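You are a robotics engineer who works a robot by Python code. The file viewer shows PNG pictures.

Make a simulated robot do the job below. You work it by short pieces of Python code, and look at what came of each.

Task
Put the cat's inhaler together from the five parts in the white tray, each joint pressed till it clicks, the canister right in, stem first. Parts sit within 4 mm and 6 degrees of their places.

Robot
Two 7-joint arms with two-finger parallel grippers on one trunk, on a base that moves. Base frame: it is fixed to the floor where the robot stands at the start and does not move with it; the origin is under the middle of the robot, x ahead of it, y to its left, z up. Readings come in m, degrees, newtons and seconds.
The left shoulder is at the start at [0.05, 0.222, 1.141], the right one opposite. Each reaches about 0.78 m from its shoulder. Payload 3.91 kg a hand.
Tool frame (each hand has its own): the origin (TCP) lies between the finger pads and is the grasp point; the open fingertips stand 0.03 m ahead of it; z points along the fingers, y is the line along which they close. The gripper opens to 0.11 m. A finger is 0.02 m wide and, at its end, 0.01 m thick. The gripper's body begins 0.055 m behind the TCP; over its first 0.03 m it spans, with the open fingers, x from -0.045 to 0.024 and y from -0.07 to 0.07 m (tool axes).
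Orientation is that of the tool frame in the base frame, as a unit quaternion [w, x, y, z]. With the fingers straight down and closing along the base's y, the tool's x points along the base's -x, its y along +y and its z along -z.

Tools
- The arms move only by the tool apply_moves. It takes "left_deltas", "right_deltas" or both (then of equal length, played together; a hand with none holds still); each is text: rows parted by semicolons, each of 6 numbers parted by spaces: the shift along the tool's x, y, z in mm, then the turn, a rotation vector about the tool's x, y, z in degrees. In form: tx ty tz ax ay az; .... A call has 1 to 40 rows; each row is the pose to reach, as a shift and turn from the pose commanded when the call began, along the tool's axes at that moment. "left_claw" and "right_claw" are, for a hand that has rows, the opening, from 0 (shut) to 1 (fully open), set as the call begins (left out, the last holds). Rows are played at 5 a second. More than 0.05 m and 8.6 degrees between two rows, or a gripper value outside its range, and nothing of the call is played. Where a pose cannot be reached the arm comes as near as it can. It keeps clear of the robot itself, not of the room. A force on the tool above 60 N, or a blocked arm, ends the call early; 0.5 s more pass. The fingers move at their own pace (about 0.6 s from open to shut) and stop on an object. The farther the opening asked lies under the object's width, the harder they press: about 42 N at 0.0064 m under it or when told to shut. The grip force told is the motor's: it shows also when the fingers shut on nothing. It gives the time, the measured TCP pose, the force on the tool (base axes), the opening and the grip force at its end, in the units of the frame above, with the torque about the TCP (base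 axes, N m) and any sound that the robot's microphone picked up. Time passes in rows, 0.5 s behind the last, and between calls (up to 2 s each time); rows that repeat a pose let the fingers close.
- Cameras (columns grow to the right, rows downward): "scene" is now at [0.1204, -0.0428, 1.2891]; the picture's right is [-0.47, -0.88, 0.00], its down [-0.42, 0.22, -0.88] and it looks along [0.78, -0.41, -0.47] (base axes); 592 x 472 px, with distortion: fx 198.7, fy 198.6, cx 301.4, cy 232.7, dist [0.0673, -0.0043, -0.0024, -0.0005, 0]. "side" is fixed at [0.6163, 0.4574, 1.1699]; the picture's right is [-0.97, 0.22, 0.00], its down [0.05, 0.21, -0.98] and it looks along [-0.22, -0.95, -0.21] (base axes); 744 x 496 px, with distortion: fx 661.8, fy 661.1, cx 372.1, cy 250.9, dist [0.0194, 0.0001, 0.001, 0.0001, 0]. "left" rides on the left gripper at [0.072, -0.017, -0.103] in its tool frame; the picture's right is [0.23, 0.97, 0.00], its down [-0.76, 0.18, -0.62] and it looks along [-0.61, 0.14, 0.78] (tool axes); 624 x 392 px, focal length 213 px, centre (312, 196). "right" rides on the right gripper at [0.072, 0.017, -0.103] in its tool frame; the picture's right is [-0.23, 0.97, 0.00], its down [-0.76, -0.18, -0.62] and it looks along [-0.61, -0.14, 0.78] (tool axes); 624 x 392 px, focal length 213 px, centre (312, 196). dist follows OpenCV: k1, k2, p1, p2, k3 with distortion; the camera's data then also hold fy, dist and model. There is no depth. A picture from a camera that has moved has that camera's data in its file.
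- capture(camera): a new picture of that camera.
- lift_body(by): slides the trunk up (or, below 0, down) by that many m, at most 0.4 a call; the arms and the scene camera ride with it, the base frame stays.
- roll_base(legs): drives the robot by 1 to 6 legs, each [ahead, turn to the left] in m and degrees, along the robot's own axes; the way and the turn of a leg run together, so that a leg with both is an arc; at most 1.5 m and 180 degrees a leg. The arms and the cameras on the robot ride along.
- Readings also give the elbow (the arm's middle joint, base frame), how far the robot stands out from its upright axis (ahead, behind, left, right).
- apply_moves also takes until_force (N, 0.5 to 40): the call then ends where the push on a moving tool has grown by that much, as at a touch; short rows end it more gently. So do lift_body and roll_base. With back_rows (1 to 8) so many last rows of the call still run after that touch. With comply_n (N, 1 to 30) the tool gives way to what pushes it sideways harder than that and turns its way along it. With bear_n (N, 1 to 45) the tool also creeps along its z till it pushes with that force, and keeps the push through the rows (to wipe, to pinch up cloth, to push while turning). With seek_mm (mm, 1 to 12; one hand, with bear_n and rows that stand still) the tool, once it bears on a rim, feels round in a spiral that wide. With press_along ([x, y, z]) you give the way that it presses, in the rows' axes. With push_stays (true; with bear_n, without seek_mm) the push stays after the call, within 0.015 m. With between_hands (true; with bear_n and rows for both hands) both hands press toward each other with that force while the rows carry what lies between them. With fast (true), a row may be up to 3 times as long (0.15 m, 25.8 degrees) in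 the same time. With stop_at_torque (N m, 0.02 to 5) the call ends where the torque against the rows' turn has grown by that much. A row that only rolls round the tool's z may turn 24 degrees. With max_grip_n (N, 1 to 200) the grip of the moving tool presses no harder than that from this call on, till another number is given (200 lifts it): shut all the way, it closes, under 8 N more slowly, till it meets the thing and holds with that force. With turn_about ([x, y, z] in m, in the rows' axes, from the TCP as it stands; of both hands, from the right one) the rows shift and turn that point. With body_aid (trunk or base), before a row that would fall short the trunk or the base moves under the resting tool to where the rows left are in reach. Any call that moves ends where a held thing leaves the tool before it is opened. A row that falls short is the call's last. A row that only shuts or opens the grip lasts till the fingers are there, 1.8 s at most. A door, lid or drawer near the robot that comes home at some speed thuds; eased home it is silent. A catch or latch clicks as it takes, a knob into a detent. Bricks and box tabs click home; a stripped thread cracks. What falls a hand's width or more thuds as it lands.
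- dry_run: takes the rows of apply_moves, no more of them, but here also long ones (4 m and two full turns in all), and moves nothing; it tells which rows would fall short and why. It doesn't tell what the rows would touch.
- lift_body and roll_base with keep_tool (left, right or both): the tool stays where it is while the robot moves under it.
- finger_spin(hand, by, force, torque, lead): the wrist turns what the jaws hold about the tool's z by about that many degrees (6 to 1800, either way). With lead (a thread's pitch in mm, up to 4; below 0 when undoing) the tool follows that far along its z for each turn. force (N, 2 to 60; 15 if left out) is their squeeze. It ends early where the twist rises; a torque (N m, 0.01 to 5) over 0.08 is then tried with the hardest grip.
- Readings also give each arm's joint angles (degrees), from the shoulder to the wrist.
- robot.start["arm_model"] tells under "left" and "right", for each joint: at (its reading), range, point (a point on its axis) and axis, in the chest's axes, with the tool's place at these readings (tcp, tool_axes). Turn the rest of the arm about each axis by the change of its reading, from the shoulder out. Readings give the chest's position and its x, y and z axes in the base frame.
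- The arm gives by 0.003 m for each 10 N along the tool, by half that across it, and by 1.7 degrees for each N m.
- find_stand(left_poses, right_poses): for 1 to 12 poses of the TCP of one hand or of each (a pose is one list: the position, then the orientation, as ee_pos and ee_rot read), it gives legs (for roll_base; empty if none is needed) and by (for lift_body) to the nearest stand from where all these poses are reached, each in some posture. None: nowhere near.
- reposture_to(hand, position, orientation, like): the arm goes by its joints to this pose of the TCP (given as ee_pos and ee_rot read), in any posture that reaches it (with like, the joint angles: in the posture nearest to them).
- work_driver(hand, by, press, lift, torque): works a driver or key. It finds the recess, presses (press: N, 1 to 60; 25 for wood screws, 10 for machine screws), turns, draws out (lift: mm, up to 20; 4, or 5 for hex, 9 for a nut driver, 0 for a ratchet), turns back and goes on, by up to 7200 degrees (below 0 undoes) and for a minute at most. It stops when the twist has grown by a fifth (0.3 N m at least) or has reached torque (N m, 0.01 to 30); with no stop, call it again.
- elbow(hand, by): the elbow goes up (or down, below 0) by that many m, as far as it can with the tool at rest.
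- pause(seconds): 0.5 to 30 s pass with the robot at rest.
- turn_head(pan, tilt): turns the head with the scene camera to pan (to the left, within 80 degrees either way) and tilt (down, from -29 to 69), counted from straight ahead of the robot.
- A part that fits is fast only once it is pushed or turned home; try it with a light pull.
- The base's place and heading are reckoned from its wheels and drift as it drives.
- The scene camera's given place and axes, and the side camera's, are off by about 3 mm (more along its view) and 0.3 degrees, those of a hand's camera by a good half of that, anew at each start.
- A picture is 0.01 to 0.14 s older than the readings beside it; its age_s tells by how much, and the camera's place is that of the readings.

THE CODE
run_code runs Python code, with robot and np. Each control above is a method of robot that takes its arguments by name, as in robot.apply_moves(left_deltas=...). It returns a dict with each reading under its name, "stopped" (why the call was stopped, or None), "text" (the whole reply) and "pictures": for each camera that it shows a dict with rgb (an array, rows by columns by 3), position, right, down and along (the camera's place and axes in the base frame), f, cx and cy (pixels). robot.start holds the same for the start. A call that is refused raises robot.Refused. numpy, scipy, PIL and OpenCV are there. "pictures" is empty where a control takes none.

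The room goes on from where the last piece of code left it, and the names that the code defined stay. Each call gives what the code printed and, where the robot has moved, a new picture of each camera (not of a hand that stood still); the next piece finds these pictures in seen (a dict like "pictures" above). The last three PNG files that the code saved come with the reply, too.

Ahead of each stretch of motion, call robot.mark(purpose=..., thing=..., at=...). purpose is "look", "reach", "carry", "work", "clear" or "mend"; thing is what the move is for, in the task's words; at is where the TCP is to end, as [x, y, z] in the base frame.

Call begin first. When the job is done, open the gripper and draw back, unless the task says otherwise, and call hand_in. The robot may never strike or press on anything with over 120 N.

Request:
begin()

```text
The code runs in /workdir/runs/start0.
time_s: 0.0
left_ee_pos: [0.3413, -0.0046, 1.0802]
left_ee_rot: [0.0, 0.0, 1.0, 0.001]
left_contact_force: [0.1, -0.2, 0.1]
left_moment: [-0.01, 0.0, -0.01]
left_opening: 0.1097
left_finger_force: 0.0
left_joint angles: [103.3, 14.4, -78.8, 104.1, -73.7, 100.5, -87.5]
left_elbow: [0.3358, 0.277, 1.2117]
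right_ee_pos: [0.2824, -0.3703, 1.1044]
right_ee_rot: [0.0, -0.001, 1.0, 0.0]
right_contact_force: [-0.8, 0.3, -1.1]
right_moment: [0.02, 0.02, -0.02]
right_opening: 0.1101
right_finger_force: 0.0
right_joint angles: [20.7, 102.5, 5.7, 123.0, -64.8, 105.2, -145.3]
right_elbow: [0.045, -0.5096, 1.2089]
trunk travel left (down, up): [-0.383, 0.099]
robot x, y, heading: [0.0037, 0.0013, -0.1]
stands out: [0.401, 0.293, 0.332, 0.581]
chest position: [0.0002, -0.0015, 1.1419]
chest axes: [[1.0, 0.0, 0.0], [0.0, 1.0, 0.0], [0.0, 0.0, 1.0]]
head pan, tilt: [-28.1, 28.2]
at 0 s; pictures: scene, right, left, side
```

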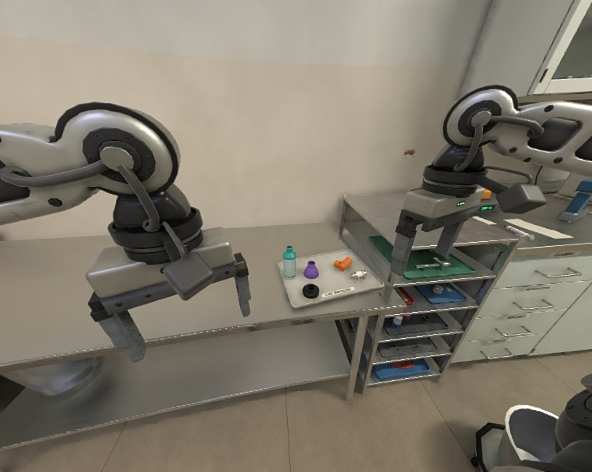

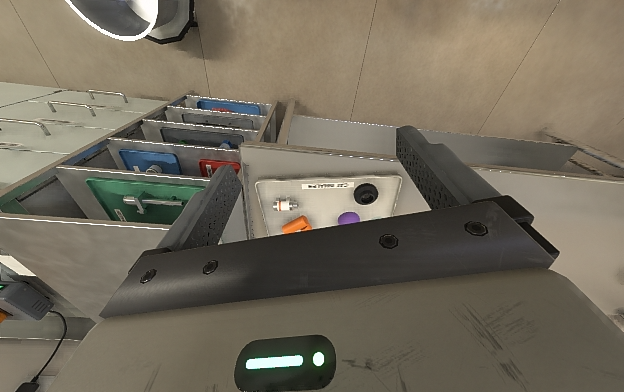

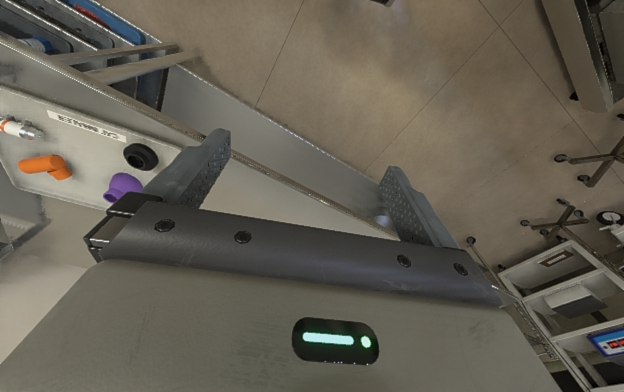

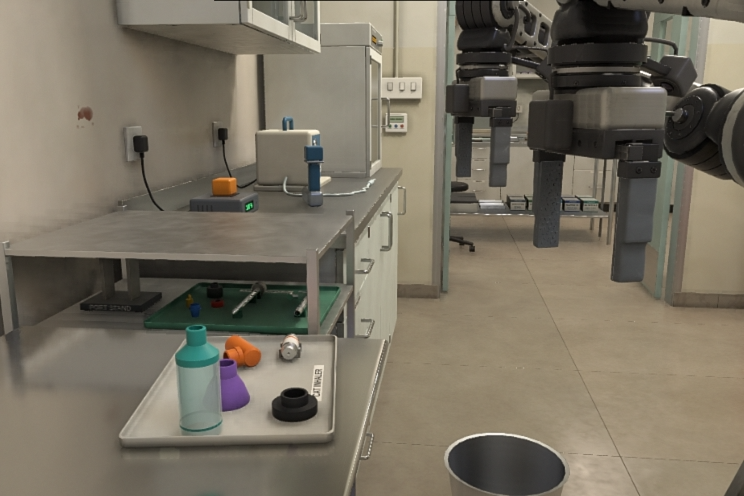

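```python
import cv2, json
from PIL import Image
print(robot.start.keys())
print(robot.start['arm_model'])
P=robot.start['pictures']
for k,v in P.items():
    print(k,{a:b for a,b in v.items() if a!='rgb'})
def crop(p,box,s,name):
    im=Image.fromarray(p['rgb'] if isinstance(p,dict) else p).crop(box)
    im=im.resize((int(im.width*s),int(im.height*s)),Image.BICUBIC); im.save(name)
crop(P['side'],(110,300,360,460),5,'a.png')
crop(P['scene'],(265,230,395,320),9,'b.png')
crop(P['right'],(240,160,420,250),7,'c.png')
```

```text
dict_keys(['stopped', 'text', 'time_s', 'left_ee_pos', 'left_ee_rot', 'left_contact_force', 'left_moment', 'left_opening', 'left_finger_force', 'left_joint angles', 'left_elbow', 'right_ee_pos', 'right_ee_rot', 'right_contact_force', 'right_moment', 'right_opening', 'right_finger_force', 'right_joint angles', 'right_elbow', 'trunk travel left (down, up)', 'robot x, y, heading', 'stands out', 'chest position', 'chest axes', 'head pan, tilt', 'pictures', 'arm_model'])
{'left': {'at': [103.33, 14.4, -78.83, 104.08, -73.69, 100.54, -87.52], 'range': [[-66.0, 170.0], [-23.0, 147.0], [-147.0, 147.0], [2.0, 144.0], [-164.0, 164.0], [-115.0, 115.0], [-172.0, 172.0]], 'point': [[0.05, 0.1578, 0.0], [0.05, 0.2222, 0.0], [0.1341, 0.2444, 0.0199], [0.3343, 0.2773, 0.0713], [0.3497, 0.187, 0.0937], [0.3414, -0.0054, 0.1296], [0.3414, -0.0054, 0.0746]], 'axis': [[0.0, -1.0, 0.0], [-0.2305, 0.0, 0.9731], [-0.9425, -0.2488, -0.2233], [0.273, -0.1877, -0.9435], [0.0422, 0.9822, -0.1832], [0.9991, -0.043, -0.0001], [0.0001, 0.0002, 1.0]], 'slides': [False, False, False, False, False, False, False], 'tcp': [0.3414, -0.0054, -0.0604], 'tool_axes': [[-1.0, -0.0003, 0.0001], [-0.0003, 1.0, -0.0002], [-0.0001, -0.0002, -1.0]]}, 'right': {'at': [20.74, 102.5, 5.71, 122.99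, -64.82, 105.18, -145.31], 'range': [[-66.0, 170.0], [-23.0, 147.0], [-147.0, 147.0], [2.0, 144.0], [-164.0, 164.0], [-115.0, 115.0], [-172.0, 172.0]], 'point': [[0.05, -0.1578, 0.0], [0.05, -0.2222, 0.0], [0.0432, -0.3094, 0.0181], [0.0451, -0.5124, 0.0691], [0.1267, -0.4778, 0.1014], [0.2821, -0.3702, 0.1527], [0.2821, -0.3702, 0.0977]], 'axis': [[0.0, -1.0, 0.0], [-0.9352, 0.0, -0.3542], [-0.0767, -0.9763, 0.2024], [-0.4372, 0.2154, 0.8732], [0.7934, 0.5496, 0.2617], [-0.5693, 0.8221, -0.0006], [0.0002, -0.0005, -1.0]], 'slides': [False, False, False, False, False, False, False], 'tcp': [0.2821, -0.3703, -0.0373], 'tool_axes': [[-1.0, -0.0002, -0.0002], [-0.0002, 1.0, -0.0005], [0.0002, -0.0005, -1.0]]}}
scene {'position': array([ 0.1204, -0.0428,  1.2891]), 'right': array([-0.4704, -0.8824,  0.    ]), 'down': array([-0.4175,  0.2226, -0.881 ]), 'along': array([ 0.7774, -0.4145, -0.4731]), 'f': 198.7, 'cx': 301.4, 'cy': 232.7, 'fy': 198.6, 'dist': array([ 0.0673, -0.0043, -0.0024, -0.0005,  0.    ]), 'model': 'radial', 'age_s': 0.028}
right {'position': array([ 0.2092, -0.3538,  1.2077]), 'right': array([ 0.2261,  0.9741, -0.0013]), 'down': array([ 0.7618, -0.176 ,  0.6234]), 'along': array([ 0.607 , -0.1419, -0.782 ]), 'f': 213.0, 'cx': 312.0, 'cy': 196.0, 'age_s': 0.024}
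left {'position': array([ 0.2695, -0.0223,  1.1842]), 'right': array([-2.272e-01,  9.739e-01, -3.000e-04]), 'down': array([0.7617, 0.1779, 0.6231]), 'along': array([ 0.6068,  0.1413, -0.7821]), 'f': 213.0, 'cx': 312.0, 'cy': 196.0, 'age_s': 0.042}
side {'position': array([0.6163, 0.4574, 1.1699]), 'right': array([-0.9749,  0.2227,  0.    ]), 'down': array([ 0.0479,  0.2096, -0.9766]), 'along': array([-0.2175, -0.9521, -0.215 ]), 'f': 661.8, 'cx': 372.1, 'cy': 250.9, 'fy': 661.1, 'dist': array([0.0194, 0.0001, 0.001 , 0.0001, 0.    ]), 'model': 'radial', 'age_s': 0.051}
at 0 s; pictures: a.png, b.png, c.png
```

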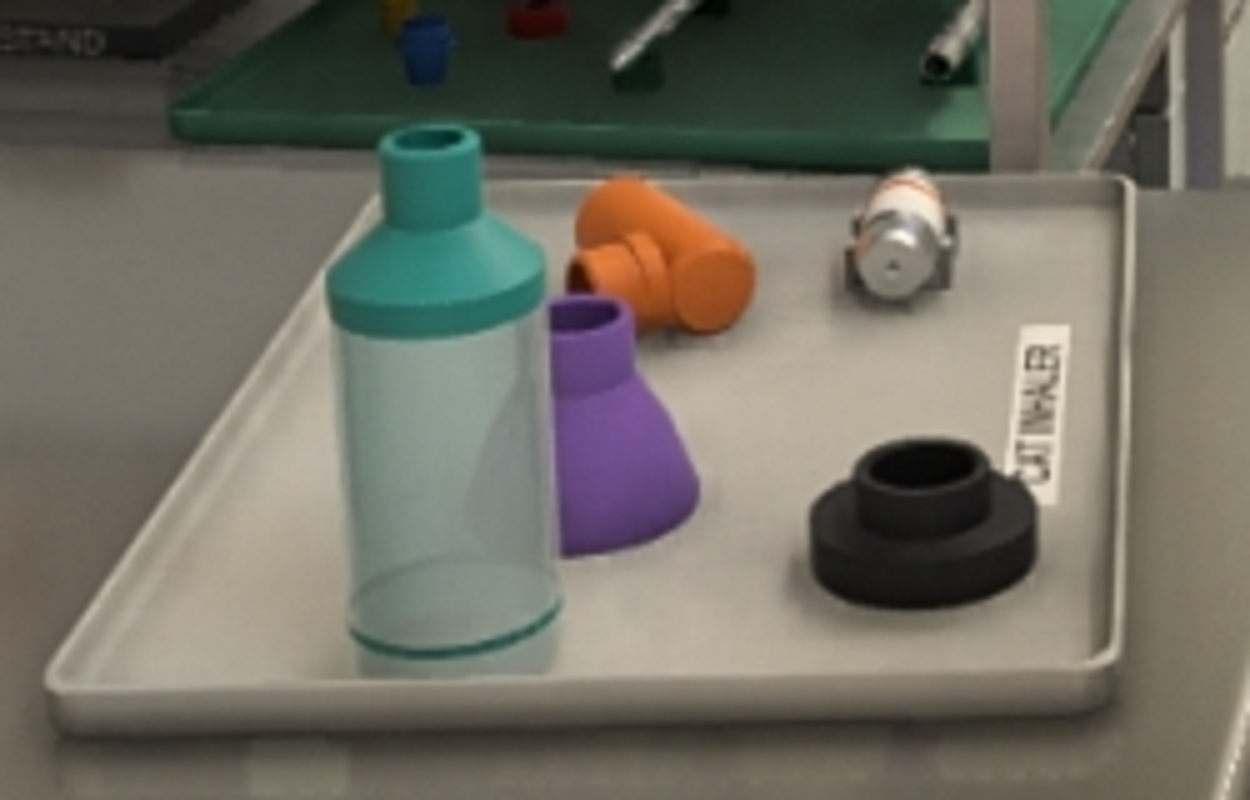

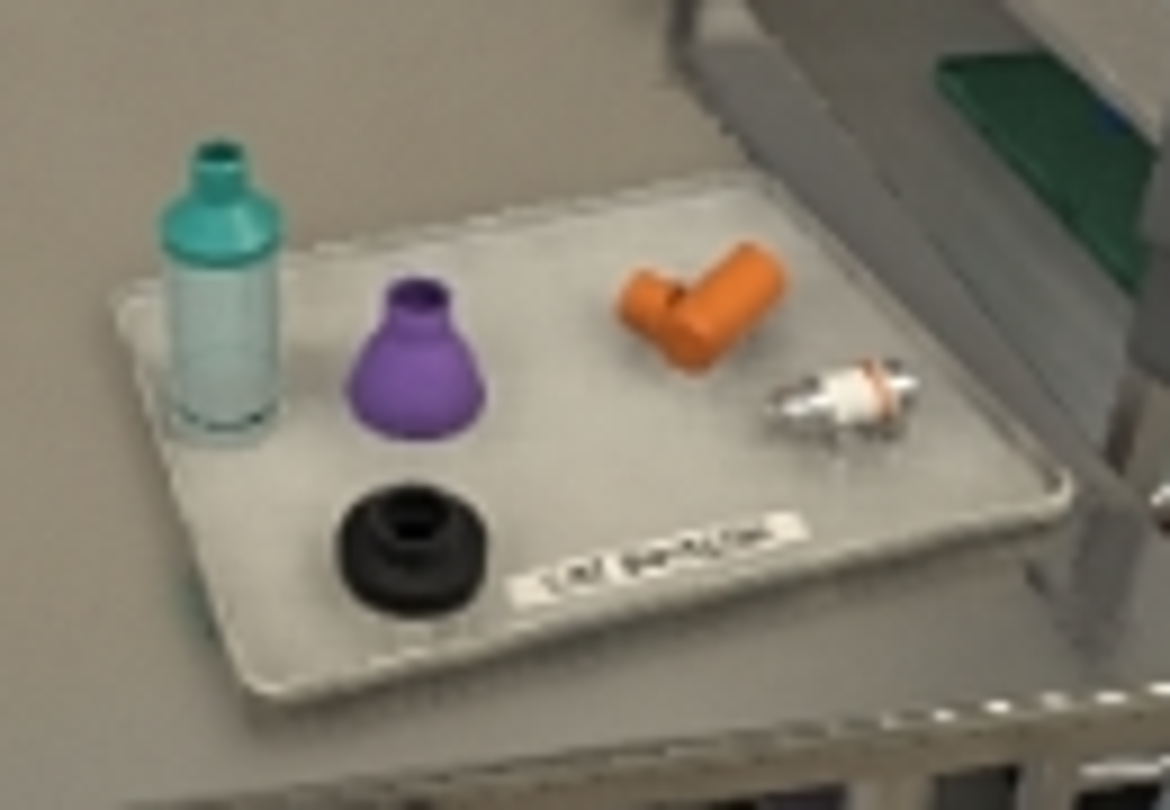

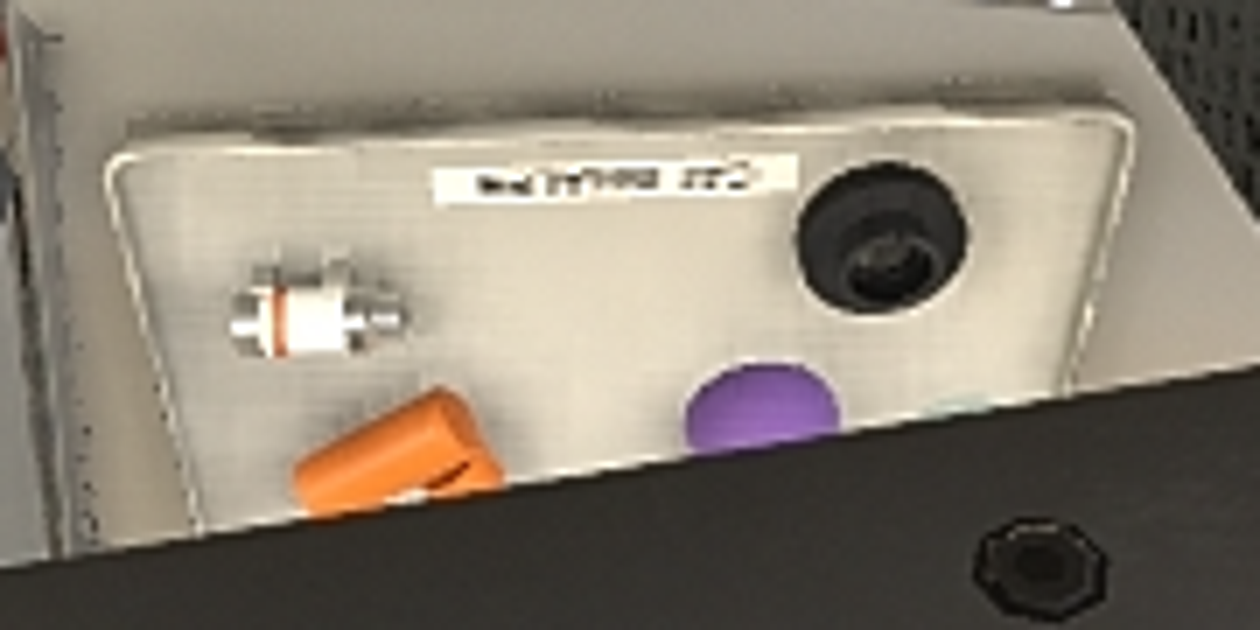

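```python
from scipy.spatial.transform import Rotation as Rot
from scipy.optimize import least_squares
np.set_printoptions(precision=4,suppress=True,linewidth=150)
def Kof(p):
    return np.array([[p['f'],0,p['cx']],[0,p.get('fy',p['f']),p['cy']],[0,0,1.]]), np.array(p.get('dist',np.zeros(5)),float)
def Rof(p):
    M=np.array([p['right'],p['down'],p['along']],float).T
    u,s,vt=np.linalg.svd(M); return u@vt
def ray(p,uv):
    K,d=Kof(p)
    x=cv2.undistortPoints(np.array([[uv]],float),K,d)[0,0]
    v=Rof(p)@np.array([x[0],x[1],1]); return np.array(p['position'],float),v/np.linalg.norm(v)
def proj(p,X):
    K,d=Kof(p); X=np.atleast_2d(np.array(X,float))
    Xc=(X-np.array(p['position']))@Rof(p)
    return cv2.projectPoints(Xc,np.zeros(3),np.zeros(3),K,d)[0][:,0,:]
def tri(obs):
    A=np.zeros((3,3));b=np.zeros(3);rs=[]
    for p,uv in obs:
        o,v=ray(p,uv);M=np.eye(3)-np.outer(v,v);A+=M;b+=M@o;rs.append((o,M))
    X=np.linalg.solve(A,b)
    return X,[round(1000*np.linalg.norm(M@(X-o)),1) for o,M in rs]
def onz(p,uv,z):
    o,v=ray(p,uv); return o+v*(z-o[2])/v[2]
sd=lambda x,y:(110+x/5-.5,300+y/5-.5)
sc=lambda x,y:(265+x/9-.5,230+y/9-.5)
rt=lambda x,y:(240+x/7-.5,160+y/7-.5)
print('chamber top',tri([(P['side'],sd(430,137)),(P['scene'],sc(220,153))]))
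print('mask top',tri([(P['side'],sd(580,314)),(P['scene'],sc(418,294))]))
print('black top',tri([(P['side'],sd(922,464)),(P['scene'],sc(413,515)),(P['right'],rt(888,266))]))
print('canister tip',tri([(P['side'],sd(893,266)),(P['scene'],sc(770,411)),(P['right'],rt(412,318))]))
print('tray corner',tri([(P['side'],sd(1115,660)),(P['scene'],sc(265,692)),(P['right'],rt(1128,115))]))
print('tray corner',tri([(P['side'],sd(1130,180)),(P['scene'],sc(1068,490)),(P['right'],rt(113,160))]))
print('tray corner',tri([(P['side'],sd(52,685)),(P['scene'],sc(117,305))]))
print('label',tri([(P['side'],sd(1068,326)),(P['scene'],sc(808,535)),(P['right'],rt(432,168))]))
print('label',tri([(P['side'],sd(1058,504)),(P['scene'],sc(516,610)),(P['right'],rt(797,154))]))
crop(P['left'],(0,90,180,220),7,'a.png')
crop(P['side'],(215,325,315,375),12,'b.png')
crop(P['side'],(165,315,325,440),8,'c.png')
```

```text
chamber top (array([ 0.6513, -0.2774,  0.9256]), [np.float64(1.0), np.float64(1.0)])
mask top (array([ 0.6213, -0.3492,  0.853 ]), [np.float64(0.3), np.float64(0.3)])
black top (array([ 0.5406, -0.3013,  0.8243]), [np.float64(1.5), np.float64(1.2), np.float64(1.0)])
canister tip (array([ 0.5328, -0.4624,  0.8152]), [np.float64(0.6), np.float64(1.6), np.float64(1.3)])
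tray corner (array([ 0.5064, -0.2222,  0.8099]), [np.float64(0.5), np.float64(1.0), np.float64(0.8)])
tray corner (array([ 0.4504, -0.5395,  0.8085]), [np.float64(1.5), np.float64(2.9), np.float64(2.8)])
tray corner (array([ 0.7363, -0.2628,  0.8068]), [np.float64(4.3), np.float64(4.3)])
label (array([ 0.4843, -0.4425,  0.7995]), [np.float64(0.9), np.float64(2.1), np.float64(1.5)])
label (array([ 0.5047, -0.3237,  0.8002]), [np.float64(0.8), np.float64(1.6), np.float64(1.0)])
at 0 s; pictures: a.png, b.png, c.png
```

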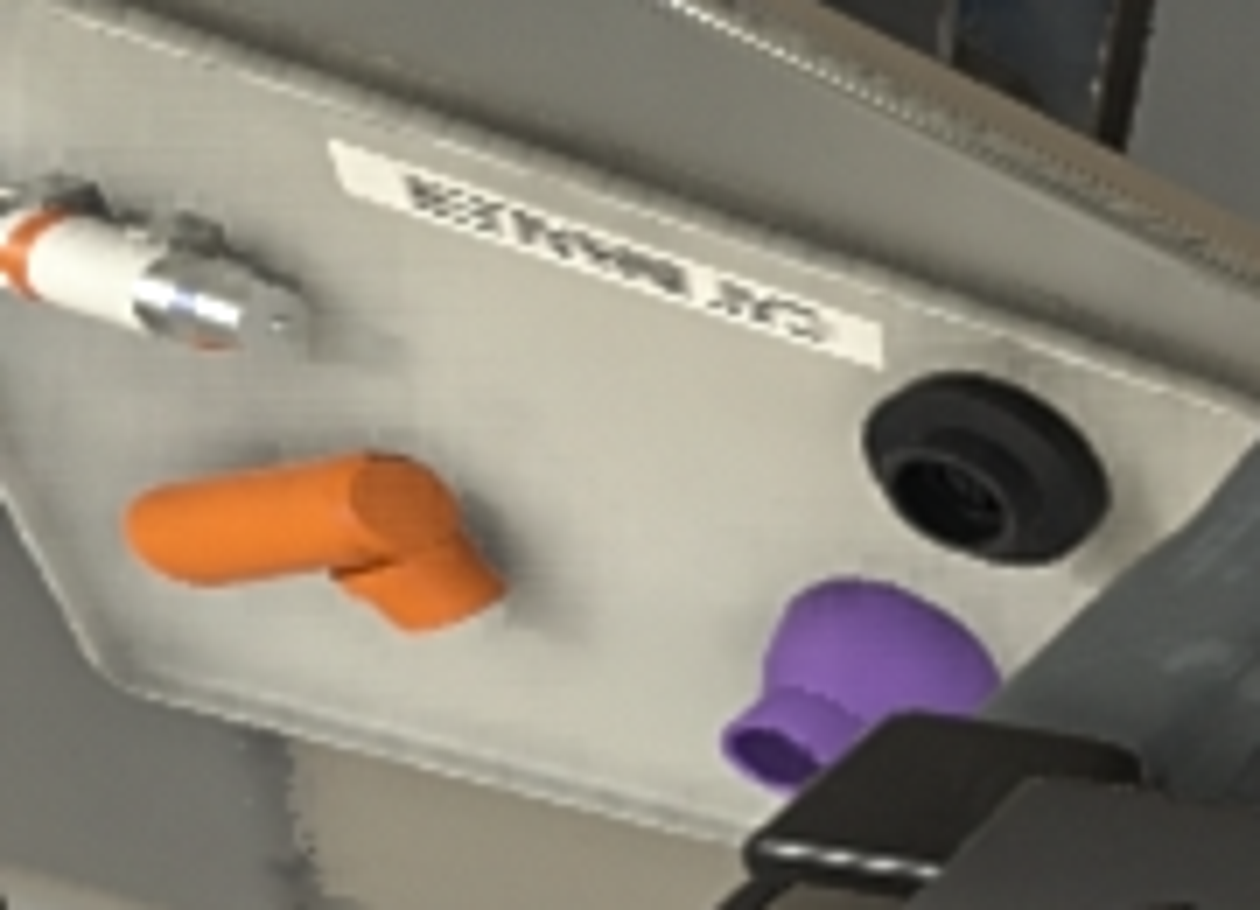

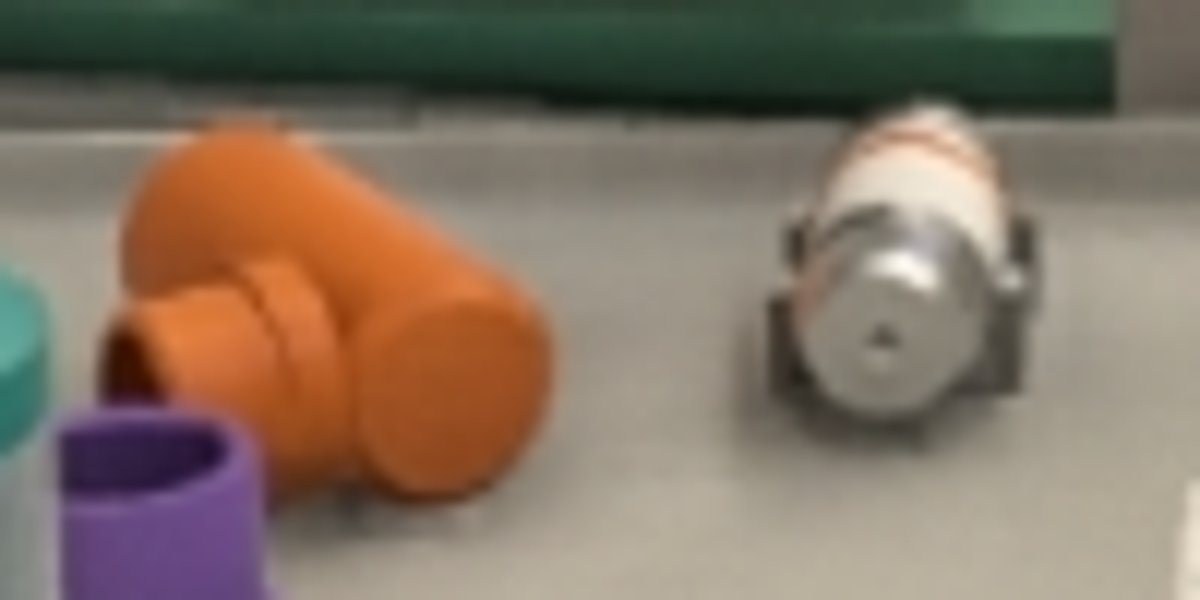

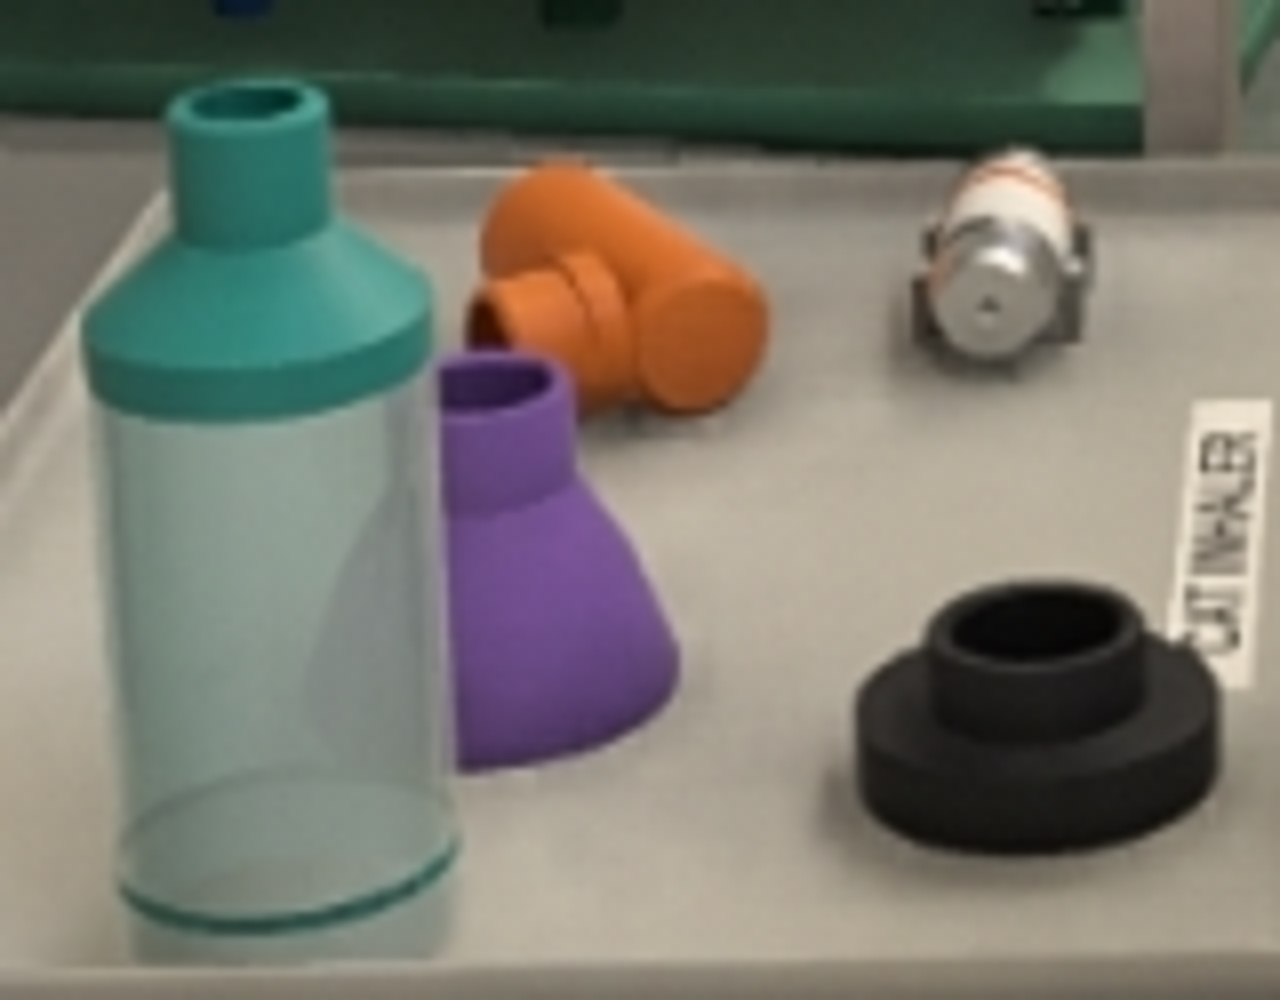

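```python
crop(P['scene'],(292,170,592,472),4,'a.png')
crop(P['side'],(0,190,420,496),3,'b.png')
crop(P['side'],(430,0,744,300),4,'c.png')
for uv in [(0,365),(100,350),(200,333),(300,317),(390,303)]:
    print('edge scene',onz(P['scene'],uv,0.795))
for uv in [(350,490),(385,341),(5,333)]:
    print('edge side',onz(P['side'],uv,0.795))
for uv in [(243,145),(395,158),(620,178)]:
    print('edge right',onz(P['right'],uv,0.795))
```

```text
edge scene [0.6952 0.4062 0.795 ]
edge scene [0.63  0.236 0.795]
edge scene [0.5595 0.0292 0.795 ]
edge scene [ 0.4746 -0.2271  0.795 ]
edge scene [ 0.3903 -0.5011  0.795 ]
edge side [ 0.5054 -0.1271  0.795 ]
edge side [ 0.3686 -0.5329  0.795 ]
edge side [ 0.9807 -0.7159  0.795 ]
edge right [ 0.365 -0.538  0.795]
edge right [ 0.4674 -0.2295  0.795 ]
edge right [0.6382 0.2785 0.795 ]
at 0 s; pictures: a.png, b.png, c.png
```

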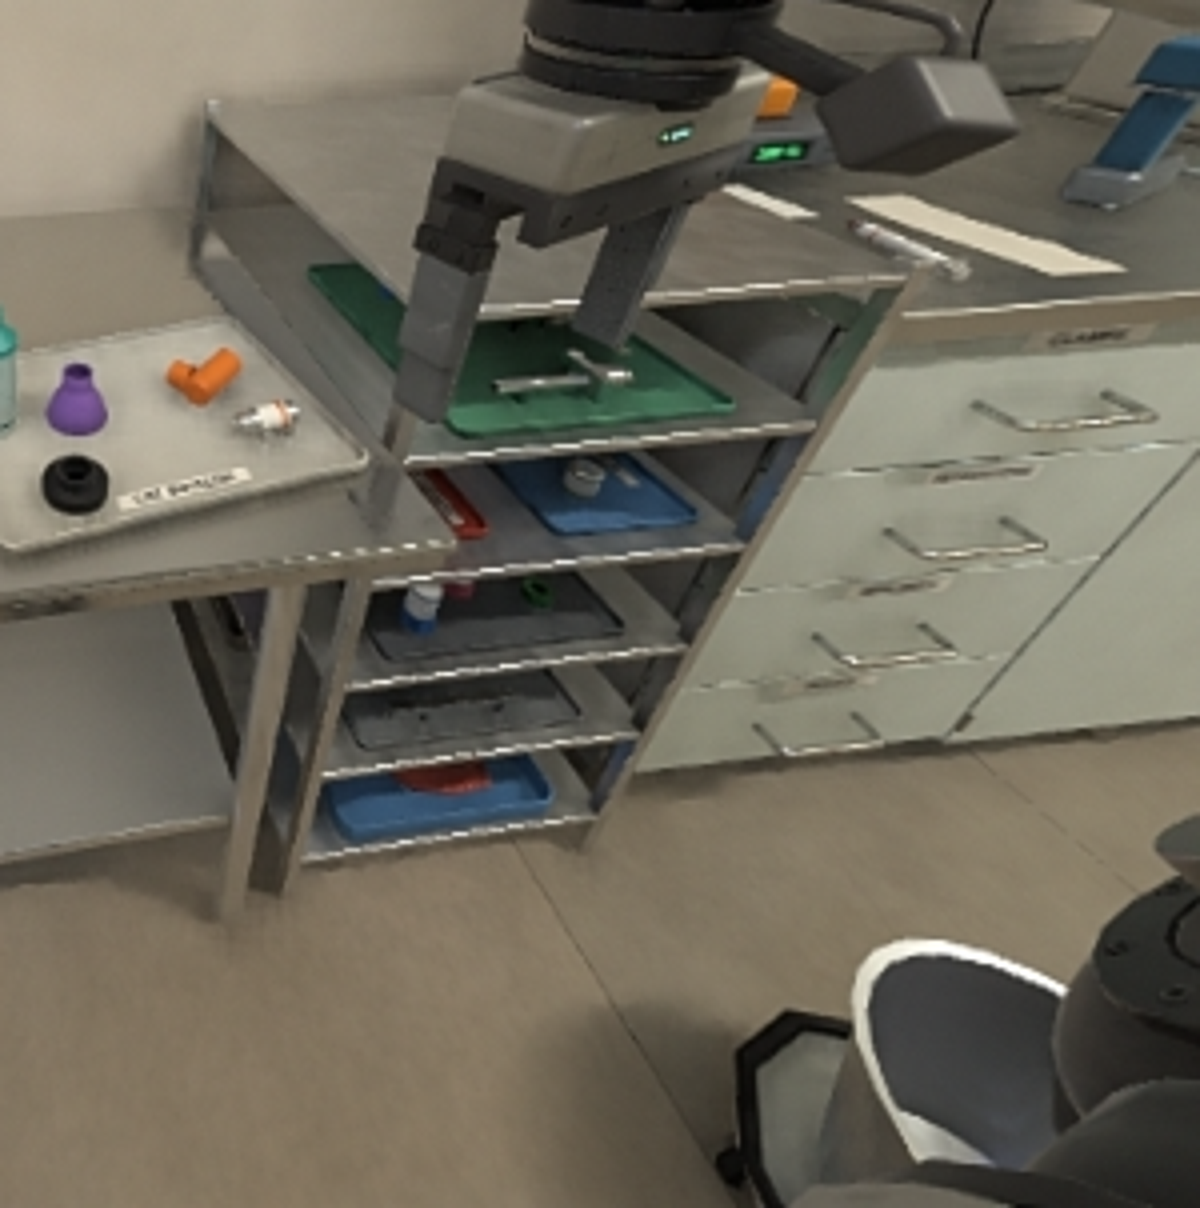

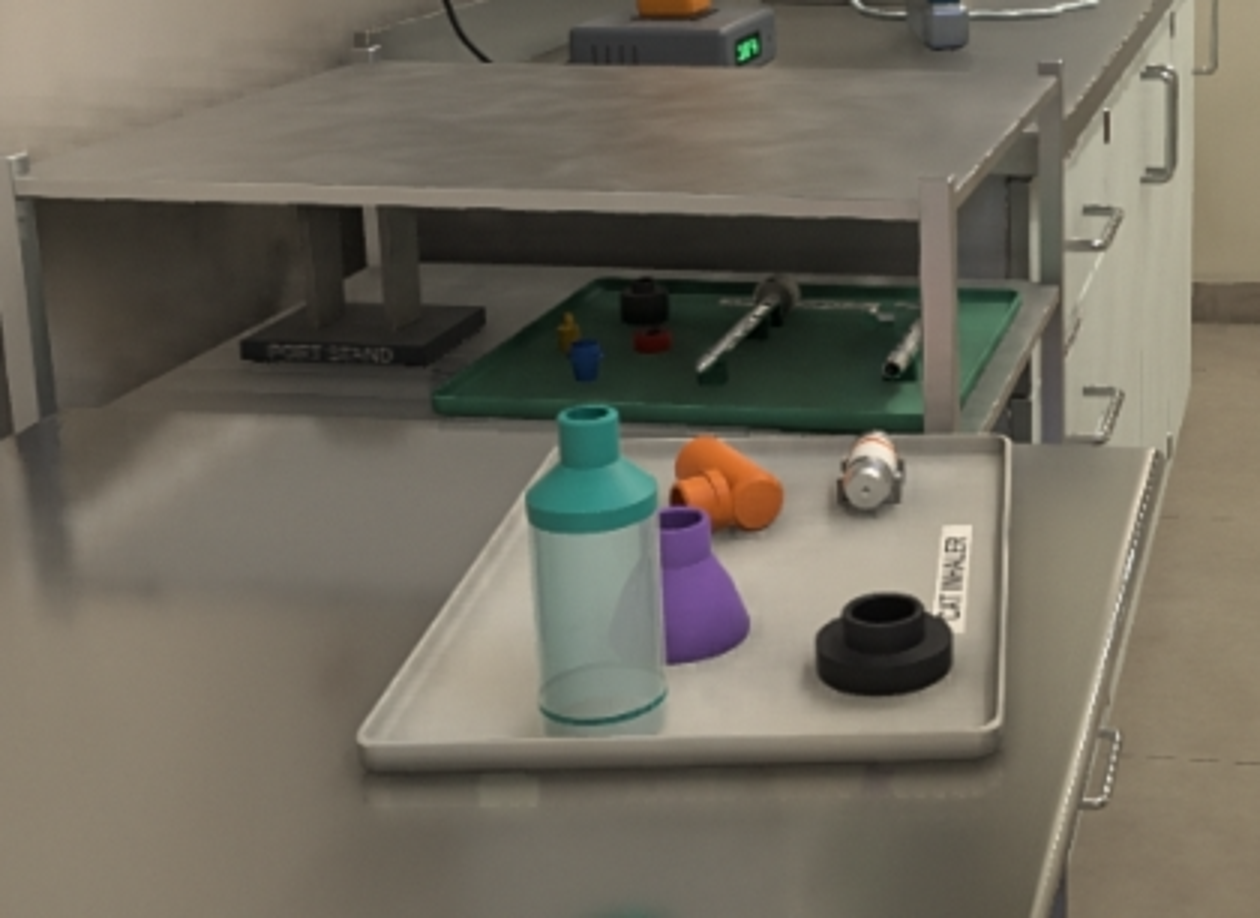

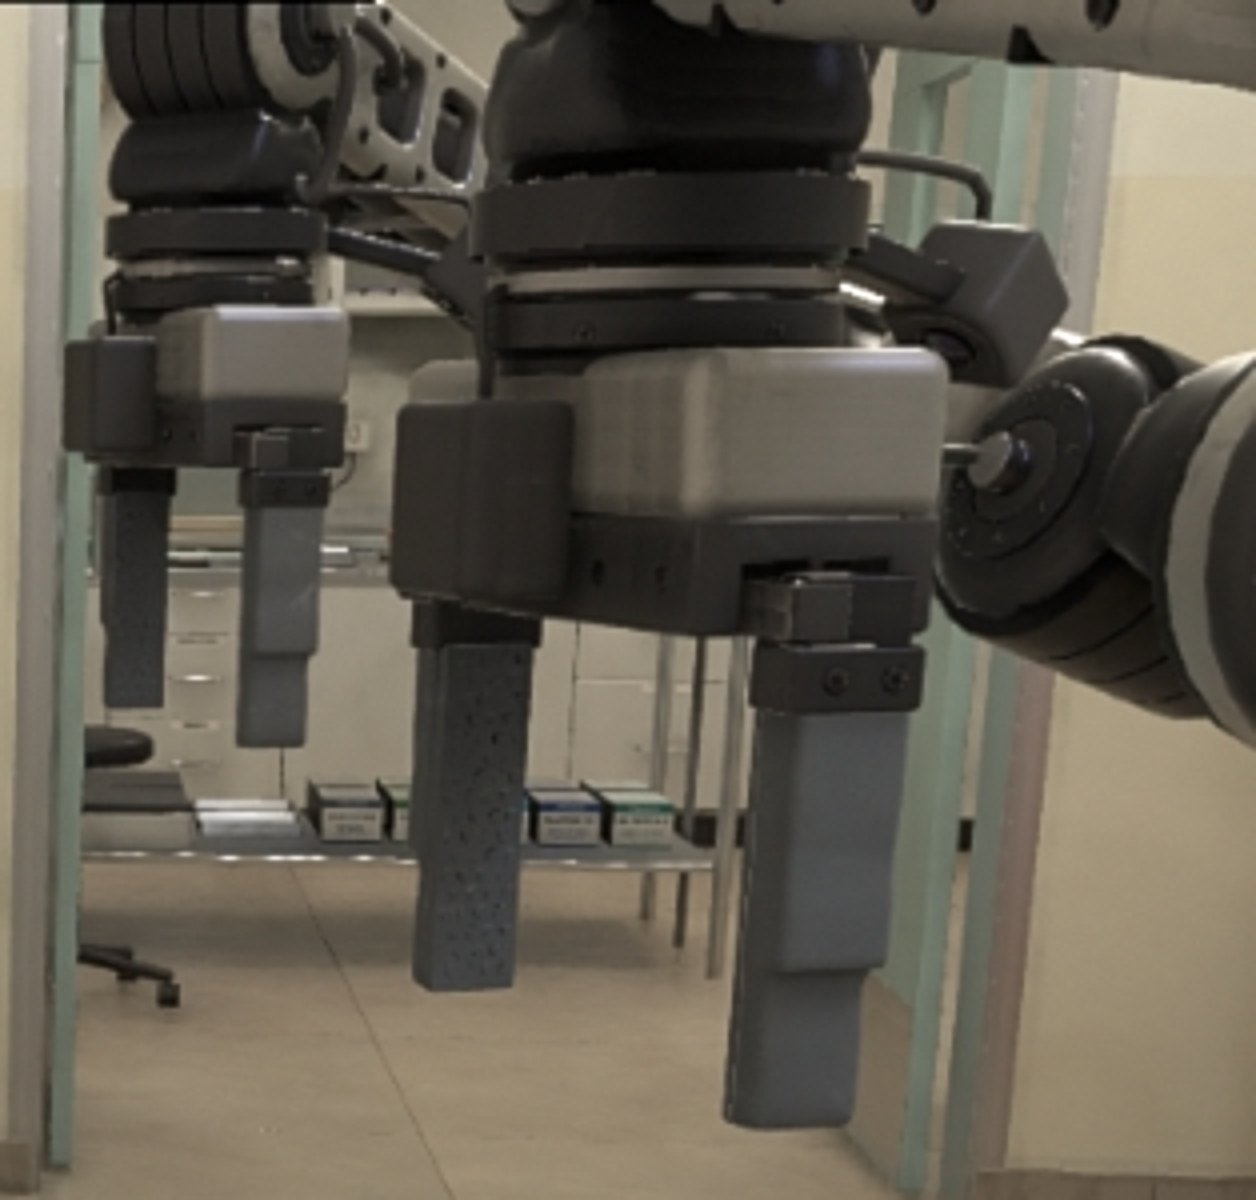

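```python
a=lambda x,y:(292+x/4-.5,170+y/4-.5); b=lambda x,y:(x/3-.5,190+y/3-.5)
print('trolley back left',tri([(P['scene'],a(212,100)),(P['side'],b(15,157))]))
print('trolley front right',tri([(P['scene'],a(918,266)),(P['side'],b(1050,63))]))
print('front left',onz(P['side'],b(935,176),0.935))
print('bin',tri([(P['scene'],a(960,1080)),(P['side'],(508,462))]))
for z in (0.3,0.35,0.4):
    print(z,onz(P['side'],(508,462),z),onz(P['side'],(445,460),z),onz(P['right'],(125,40),z),onz(P['right'],(158,8),z))
print('bin frame',onz(P['right'],(196,22),0.08),onz(P['right'],(180,42),0.08),onz(P['scene'],a(735,1055),.08),onz(P['scene'],a(735,1165),.08))
print('table leg',onz(P['scene'],a(230,915),0),'wall',onz(P['scene'],(200,229),.795),onz(P['scene'],(335,222),.795))

def basis(ax):
    ax=np.array(ax,float);ax/=np.linalg.norm(ax)
    u=np.cross(ax,[0,0,1.]) if abs(ax[2])<.9 else np.cross(ax,[0,1.,0]);u/=np.linalg.norm(u)
    return u,np.cross(ax,u),ax
def circ(c,ax,r,n=72):
    u,v,_=basis(ax);t=np.linspace(0,2*np.pi,n+1)
    return np.array(c)+r*(np.outer(np.cos(t),u)+np.outer(np.sin(t),v))
def rings(o,ax,prof):
    ax=np.array(ax,float)/np.linalg.norm(ax)
    return [circ(np.array(o)+ax*h/1000,ax,r/1000) for h,r in prof]
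def overlay(p,box,s,curves,name=None,col=(255,255,0)):
    im=Image.fromarray(p['rgb']).crop(box); im=np.array(im.resize((int(im.width*s),int(im.height*s)),Image.BICUBIC))
    for c in curves:
        uv=(proj(p,c)+.5-np.array(box[:2]))*s-.5
        cv2.polylines(im,[np.round(uv*16).astype(np.int32)],False,col,1,cv2.LINE_AA,4)
    if name: Image.fromarray(im).save(name)
    return im
Z=[0,0,1]; z0=0.7985
CH=[(0,23),(87,24),(95,24),(109,11),(127,11),(127,8)]
MK=[(0,30),(38,14.5),(54,14.5),(54,11.3)]
BK=[(0,27),(14,27),(14,16),(26,16),(26,12.5)]
cur=rings([.6513,-.2774,z0],Z,CH)+rings([.6213,-.3492,z0],Z,MK)+rings([.540,-.3013,z0],Z,BK)
overlay(P['side'],(165,315,325,440),8,cur,'a.png');overlay(P['left'],(0,90,180,220),7,cur,'b.png');
```

```text
trolley back left (array([ 0.9853, -0.7837,  0.939 ]), [np.float64(1.0), np.float64(1.0)])
trolley front right (array([ 0.3301, -1.0222,  0.9308]), [np.float64(3.1), np.float64(3.1)])
front left [ 0.4738 -0.6266  0.935 ]
bin (array([ 0.0371, -0.7884,  0.4053]), [np.float64(17.9), np.float64(17.9)])
0.3 [-0.0486 -0.9325  0.3   ] [ 0.1015 -0.9758  0.3   ] [ 0.0996 -0.9907  0.3   ] [ 0.0531 -0.8249  0.3   ]
0.35 [-0.0104 -0.8526  0.35  ] [ 0.1311 -0.8934  0.35  ] [ 0.1056 -0.9556  0.35  ] [ 0.0617 -0.7989  0.35  ]
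0.4 [ 0.0279 -0.7727  0.4   ] [ 0.1607 -0.8111  0.4   ] [ 0.1116 -0.9205  0.4   ] [ 0.0703 -0.773   0.4   ]
bin frame [ 0.0882 -0.8158  0.08  ] [ 0.1324 -0.9199  0.08  ] [ 0.129  -0.9001  0.08  ] [ 0.0893 -0.8081  0.08  ]
table leg [ 0.4851 -0.5226  0.    ] wall [ 1.2228 -0.0167  0.795 ] [ 0.9564 -0.7104  0.795 ]
at 0 s; pictures: a.png, b.png
```

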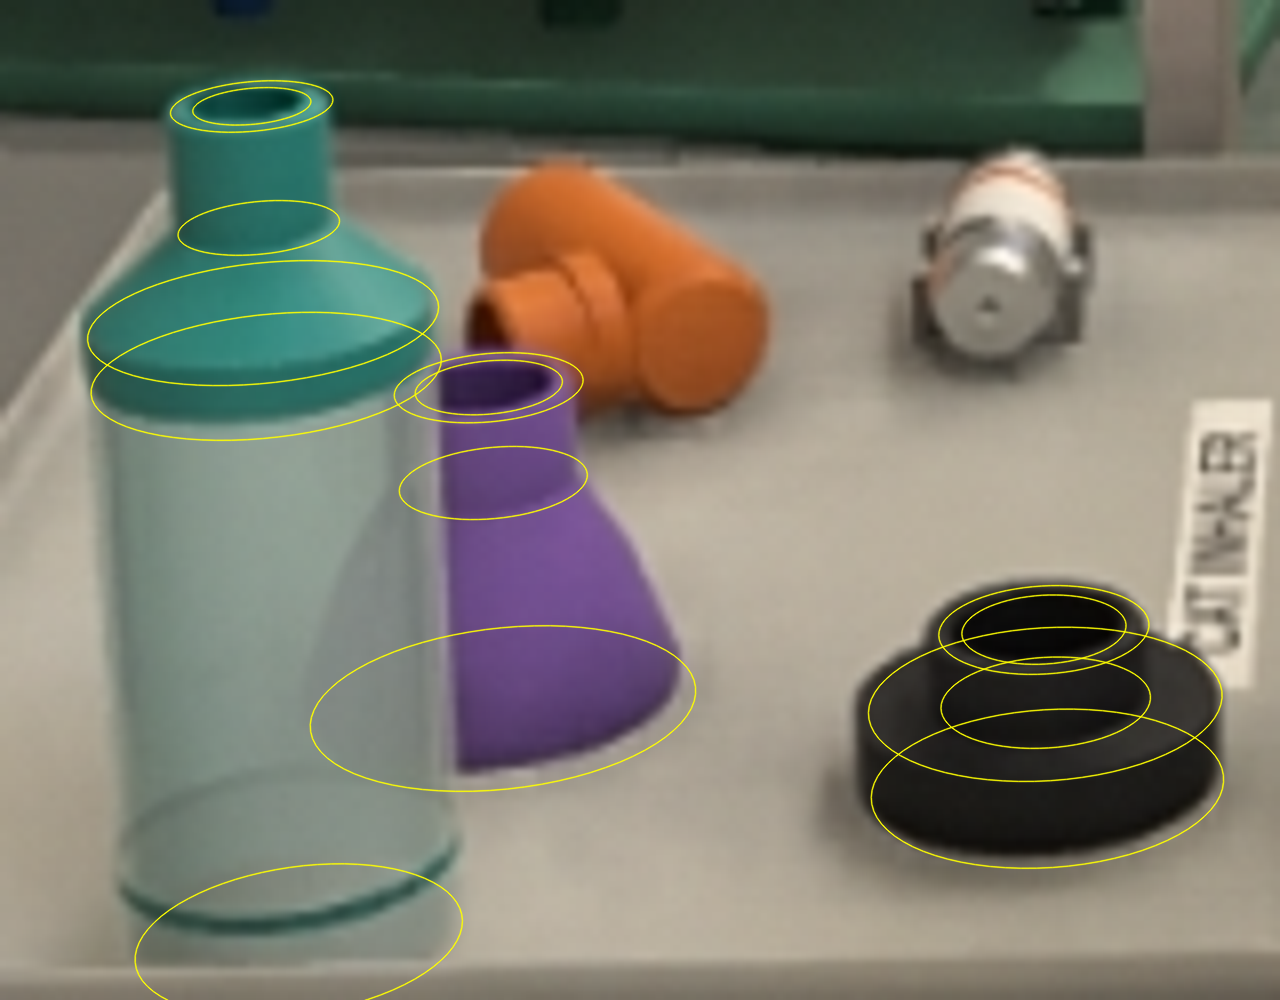

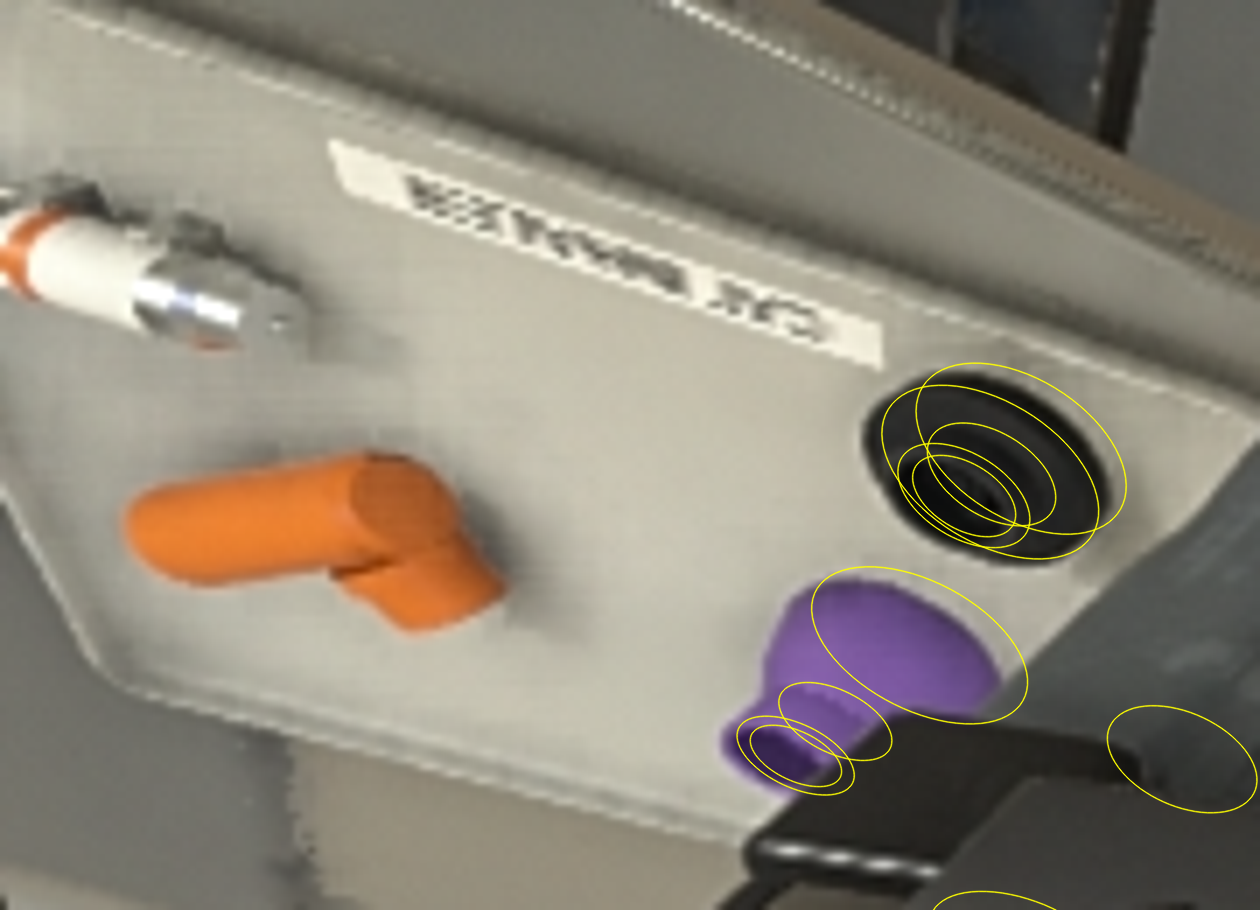

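```python
lf=lambda x,y:(x/7-.5,90+y/7-.5); s12=lambda x,y:(215+x/12-.5,325+y/12-.5)
Ac,e=tri([(P['side'],s12(445,396)),(P['left'],lf(405,503))]);print('act closed end',Ac,e)
print('can tip',tri([(P['side'],s12(884,338)),(P['left'],lf(278,322)),(P['right'],rt(412,318))]))
print('open end',onz(P['right'],rt(305,492),Ac[2]),onz(P['scene'],sc(768,268),Ac[2]),onz(P['left'],lf(175,537),Ac[2]))
print('mouth',onz(P['left'],lf(450,598),Ac[2]),onz(P['side'],s12(135,380),Ac[2]),onz(P['scene'],sc(635,293),Ac[2]))
print('can base',onz(P['right'],rt(232,322),.816),onz(P['scene'],sc(912,385),.816))
print('black',tri([(P['side'],sd(922,464)),(P['left'],lf(950,500)),(P['right'],rt(888,266))]))

AM=robot.start['arm_model']
def fk(h,q,pts=False):
    m=AM[h];R=np.eye(3);t=np.zeros(3);pp=[]
    for i in range(7):
        p=np.array(m['point'][i]);ax=np.array(m['axis'][i]);ax=ax/np.linalg.norm(ax)
        pp.append(R@p+t)
        Ri=cv2.Rodrigues(ax*np.radians(q[i]-m['at'][i]))[0]
        t=t+R@(p-Ri@p);R=R@Ri
    T=np.array(m['tool_axes']).T
    if pts: return R@np.array(m['tcp'])+t,R@T,np.array(pp)
    return R@np.array(m['tcp'])+t,R@T
def ik(h,p,R,q0,w=0.002):
    rg=np.array(AM[h]['range']);mid=rg.mean(1);hw=(rg[:,1]-rg[:,0])/2
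    def f(q):
        pp,RR=fk(h,q)
        return np.r_[(pp-p)*100,Rot.from_matrix(R.T@RR).as_rotvec()*20,w*(q-q0),0.03*((q-mid)/hw)**4]
    r=least_squares(f,np.clip(q0,rg[:,0]+.1,rg[:,1]-.1),bounds=(rg[:,0],rg[:,1]),max_nfev=60)
    return r.x,np.linalg.norm(r.fun[:3])*10,np.degrees(np.linalg.norm(r.fun[3:6])/20)
for h in('left','right'):
    pt=np.array(AM[h]['point']);print(np.linalg.norm(pt[3]-pt[1]),np.linalg.norm(pt[5]-pt[3]))
    for q4 in (2,20,40,60):
        q=np.array(AM[h]['at']);q[3]=q4;_,_,pp=fk(h,q,True);print(q4,np.linalg.norm(pp[5]-pp[1]))
```

```text
act closed end [ 0.5855 -0.463   0.8133] [np.float64(0.8), np.float64(0.8)]
can tip (array([ 0.5317, -0.4642,  0.8161]), [np.float64(1.2), np.float64(1.8), np.float64(1.2)])
open end [ 0.6118 -0.5283  0.8133] [ 0.6097 -0.5253  0.8133] [ 0.6139 -0.5337  0.8133]
mouth [ 0.6196 -0.4669  0.8133] [ 0.6214 -0.475   0.8133] [ 0.6223 -0.4615  0.8133]
can base [ 0.5205 -0.5251  0.816 ] [ 0.5174 -0.5208  0.816 ]
black (array([ 0.5403, -0.3029,  0.8253]), [np.float64(0.9), np.float64(1.5), np.float64(1.7)])
0.2982384784027708 0.28873619447516446
2 0.58622001591539
20 0.5836586671653358
40 0.5639764262190543
60 0.5271633707853716
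0.2983535821806066 0.28875387443288103
2 0.5863526125647004
20 0.5837907565235179
40 0.5641042334263529
60 0.5272831209870779
at 0 s; pictures: none, as the robot has not moved
```

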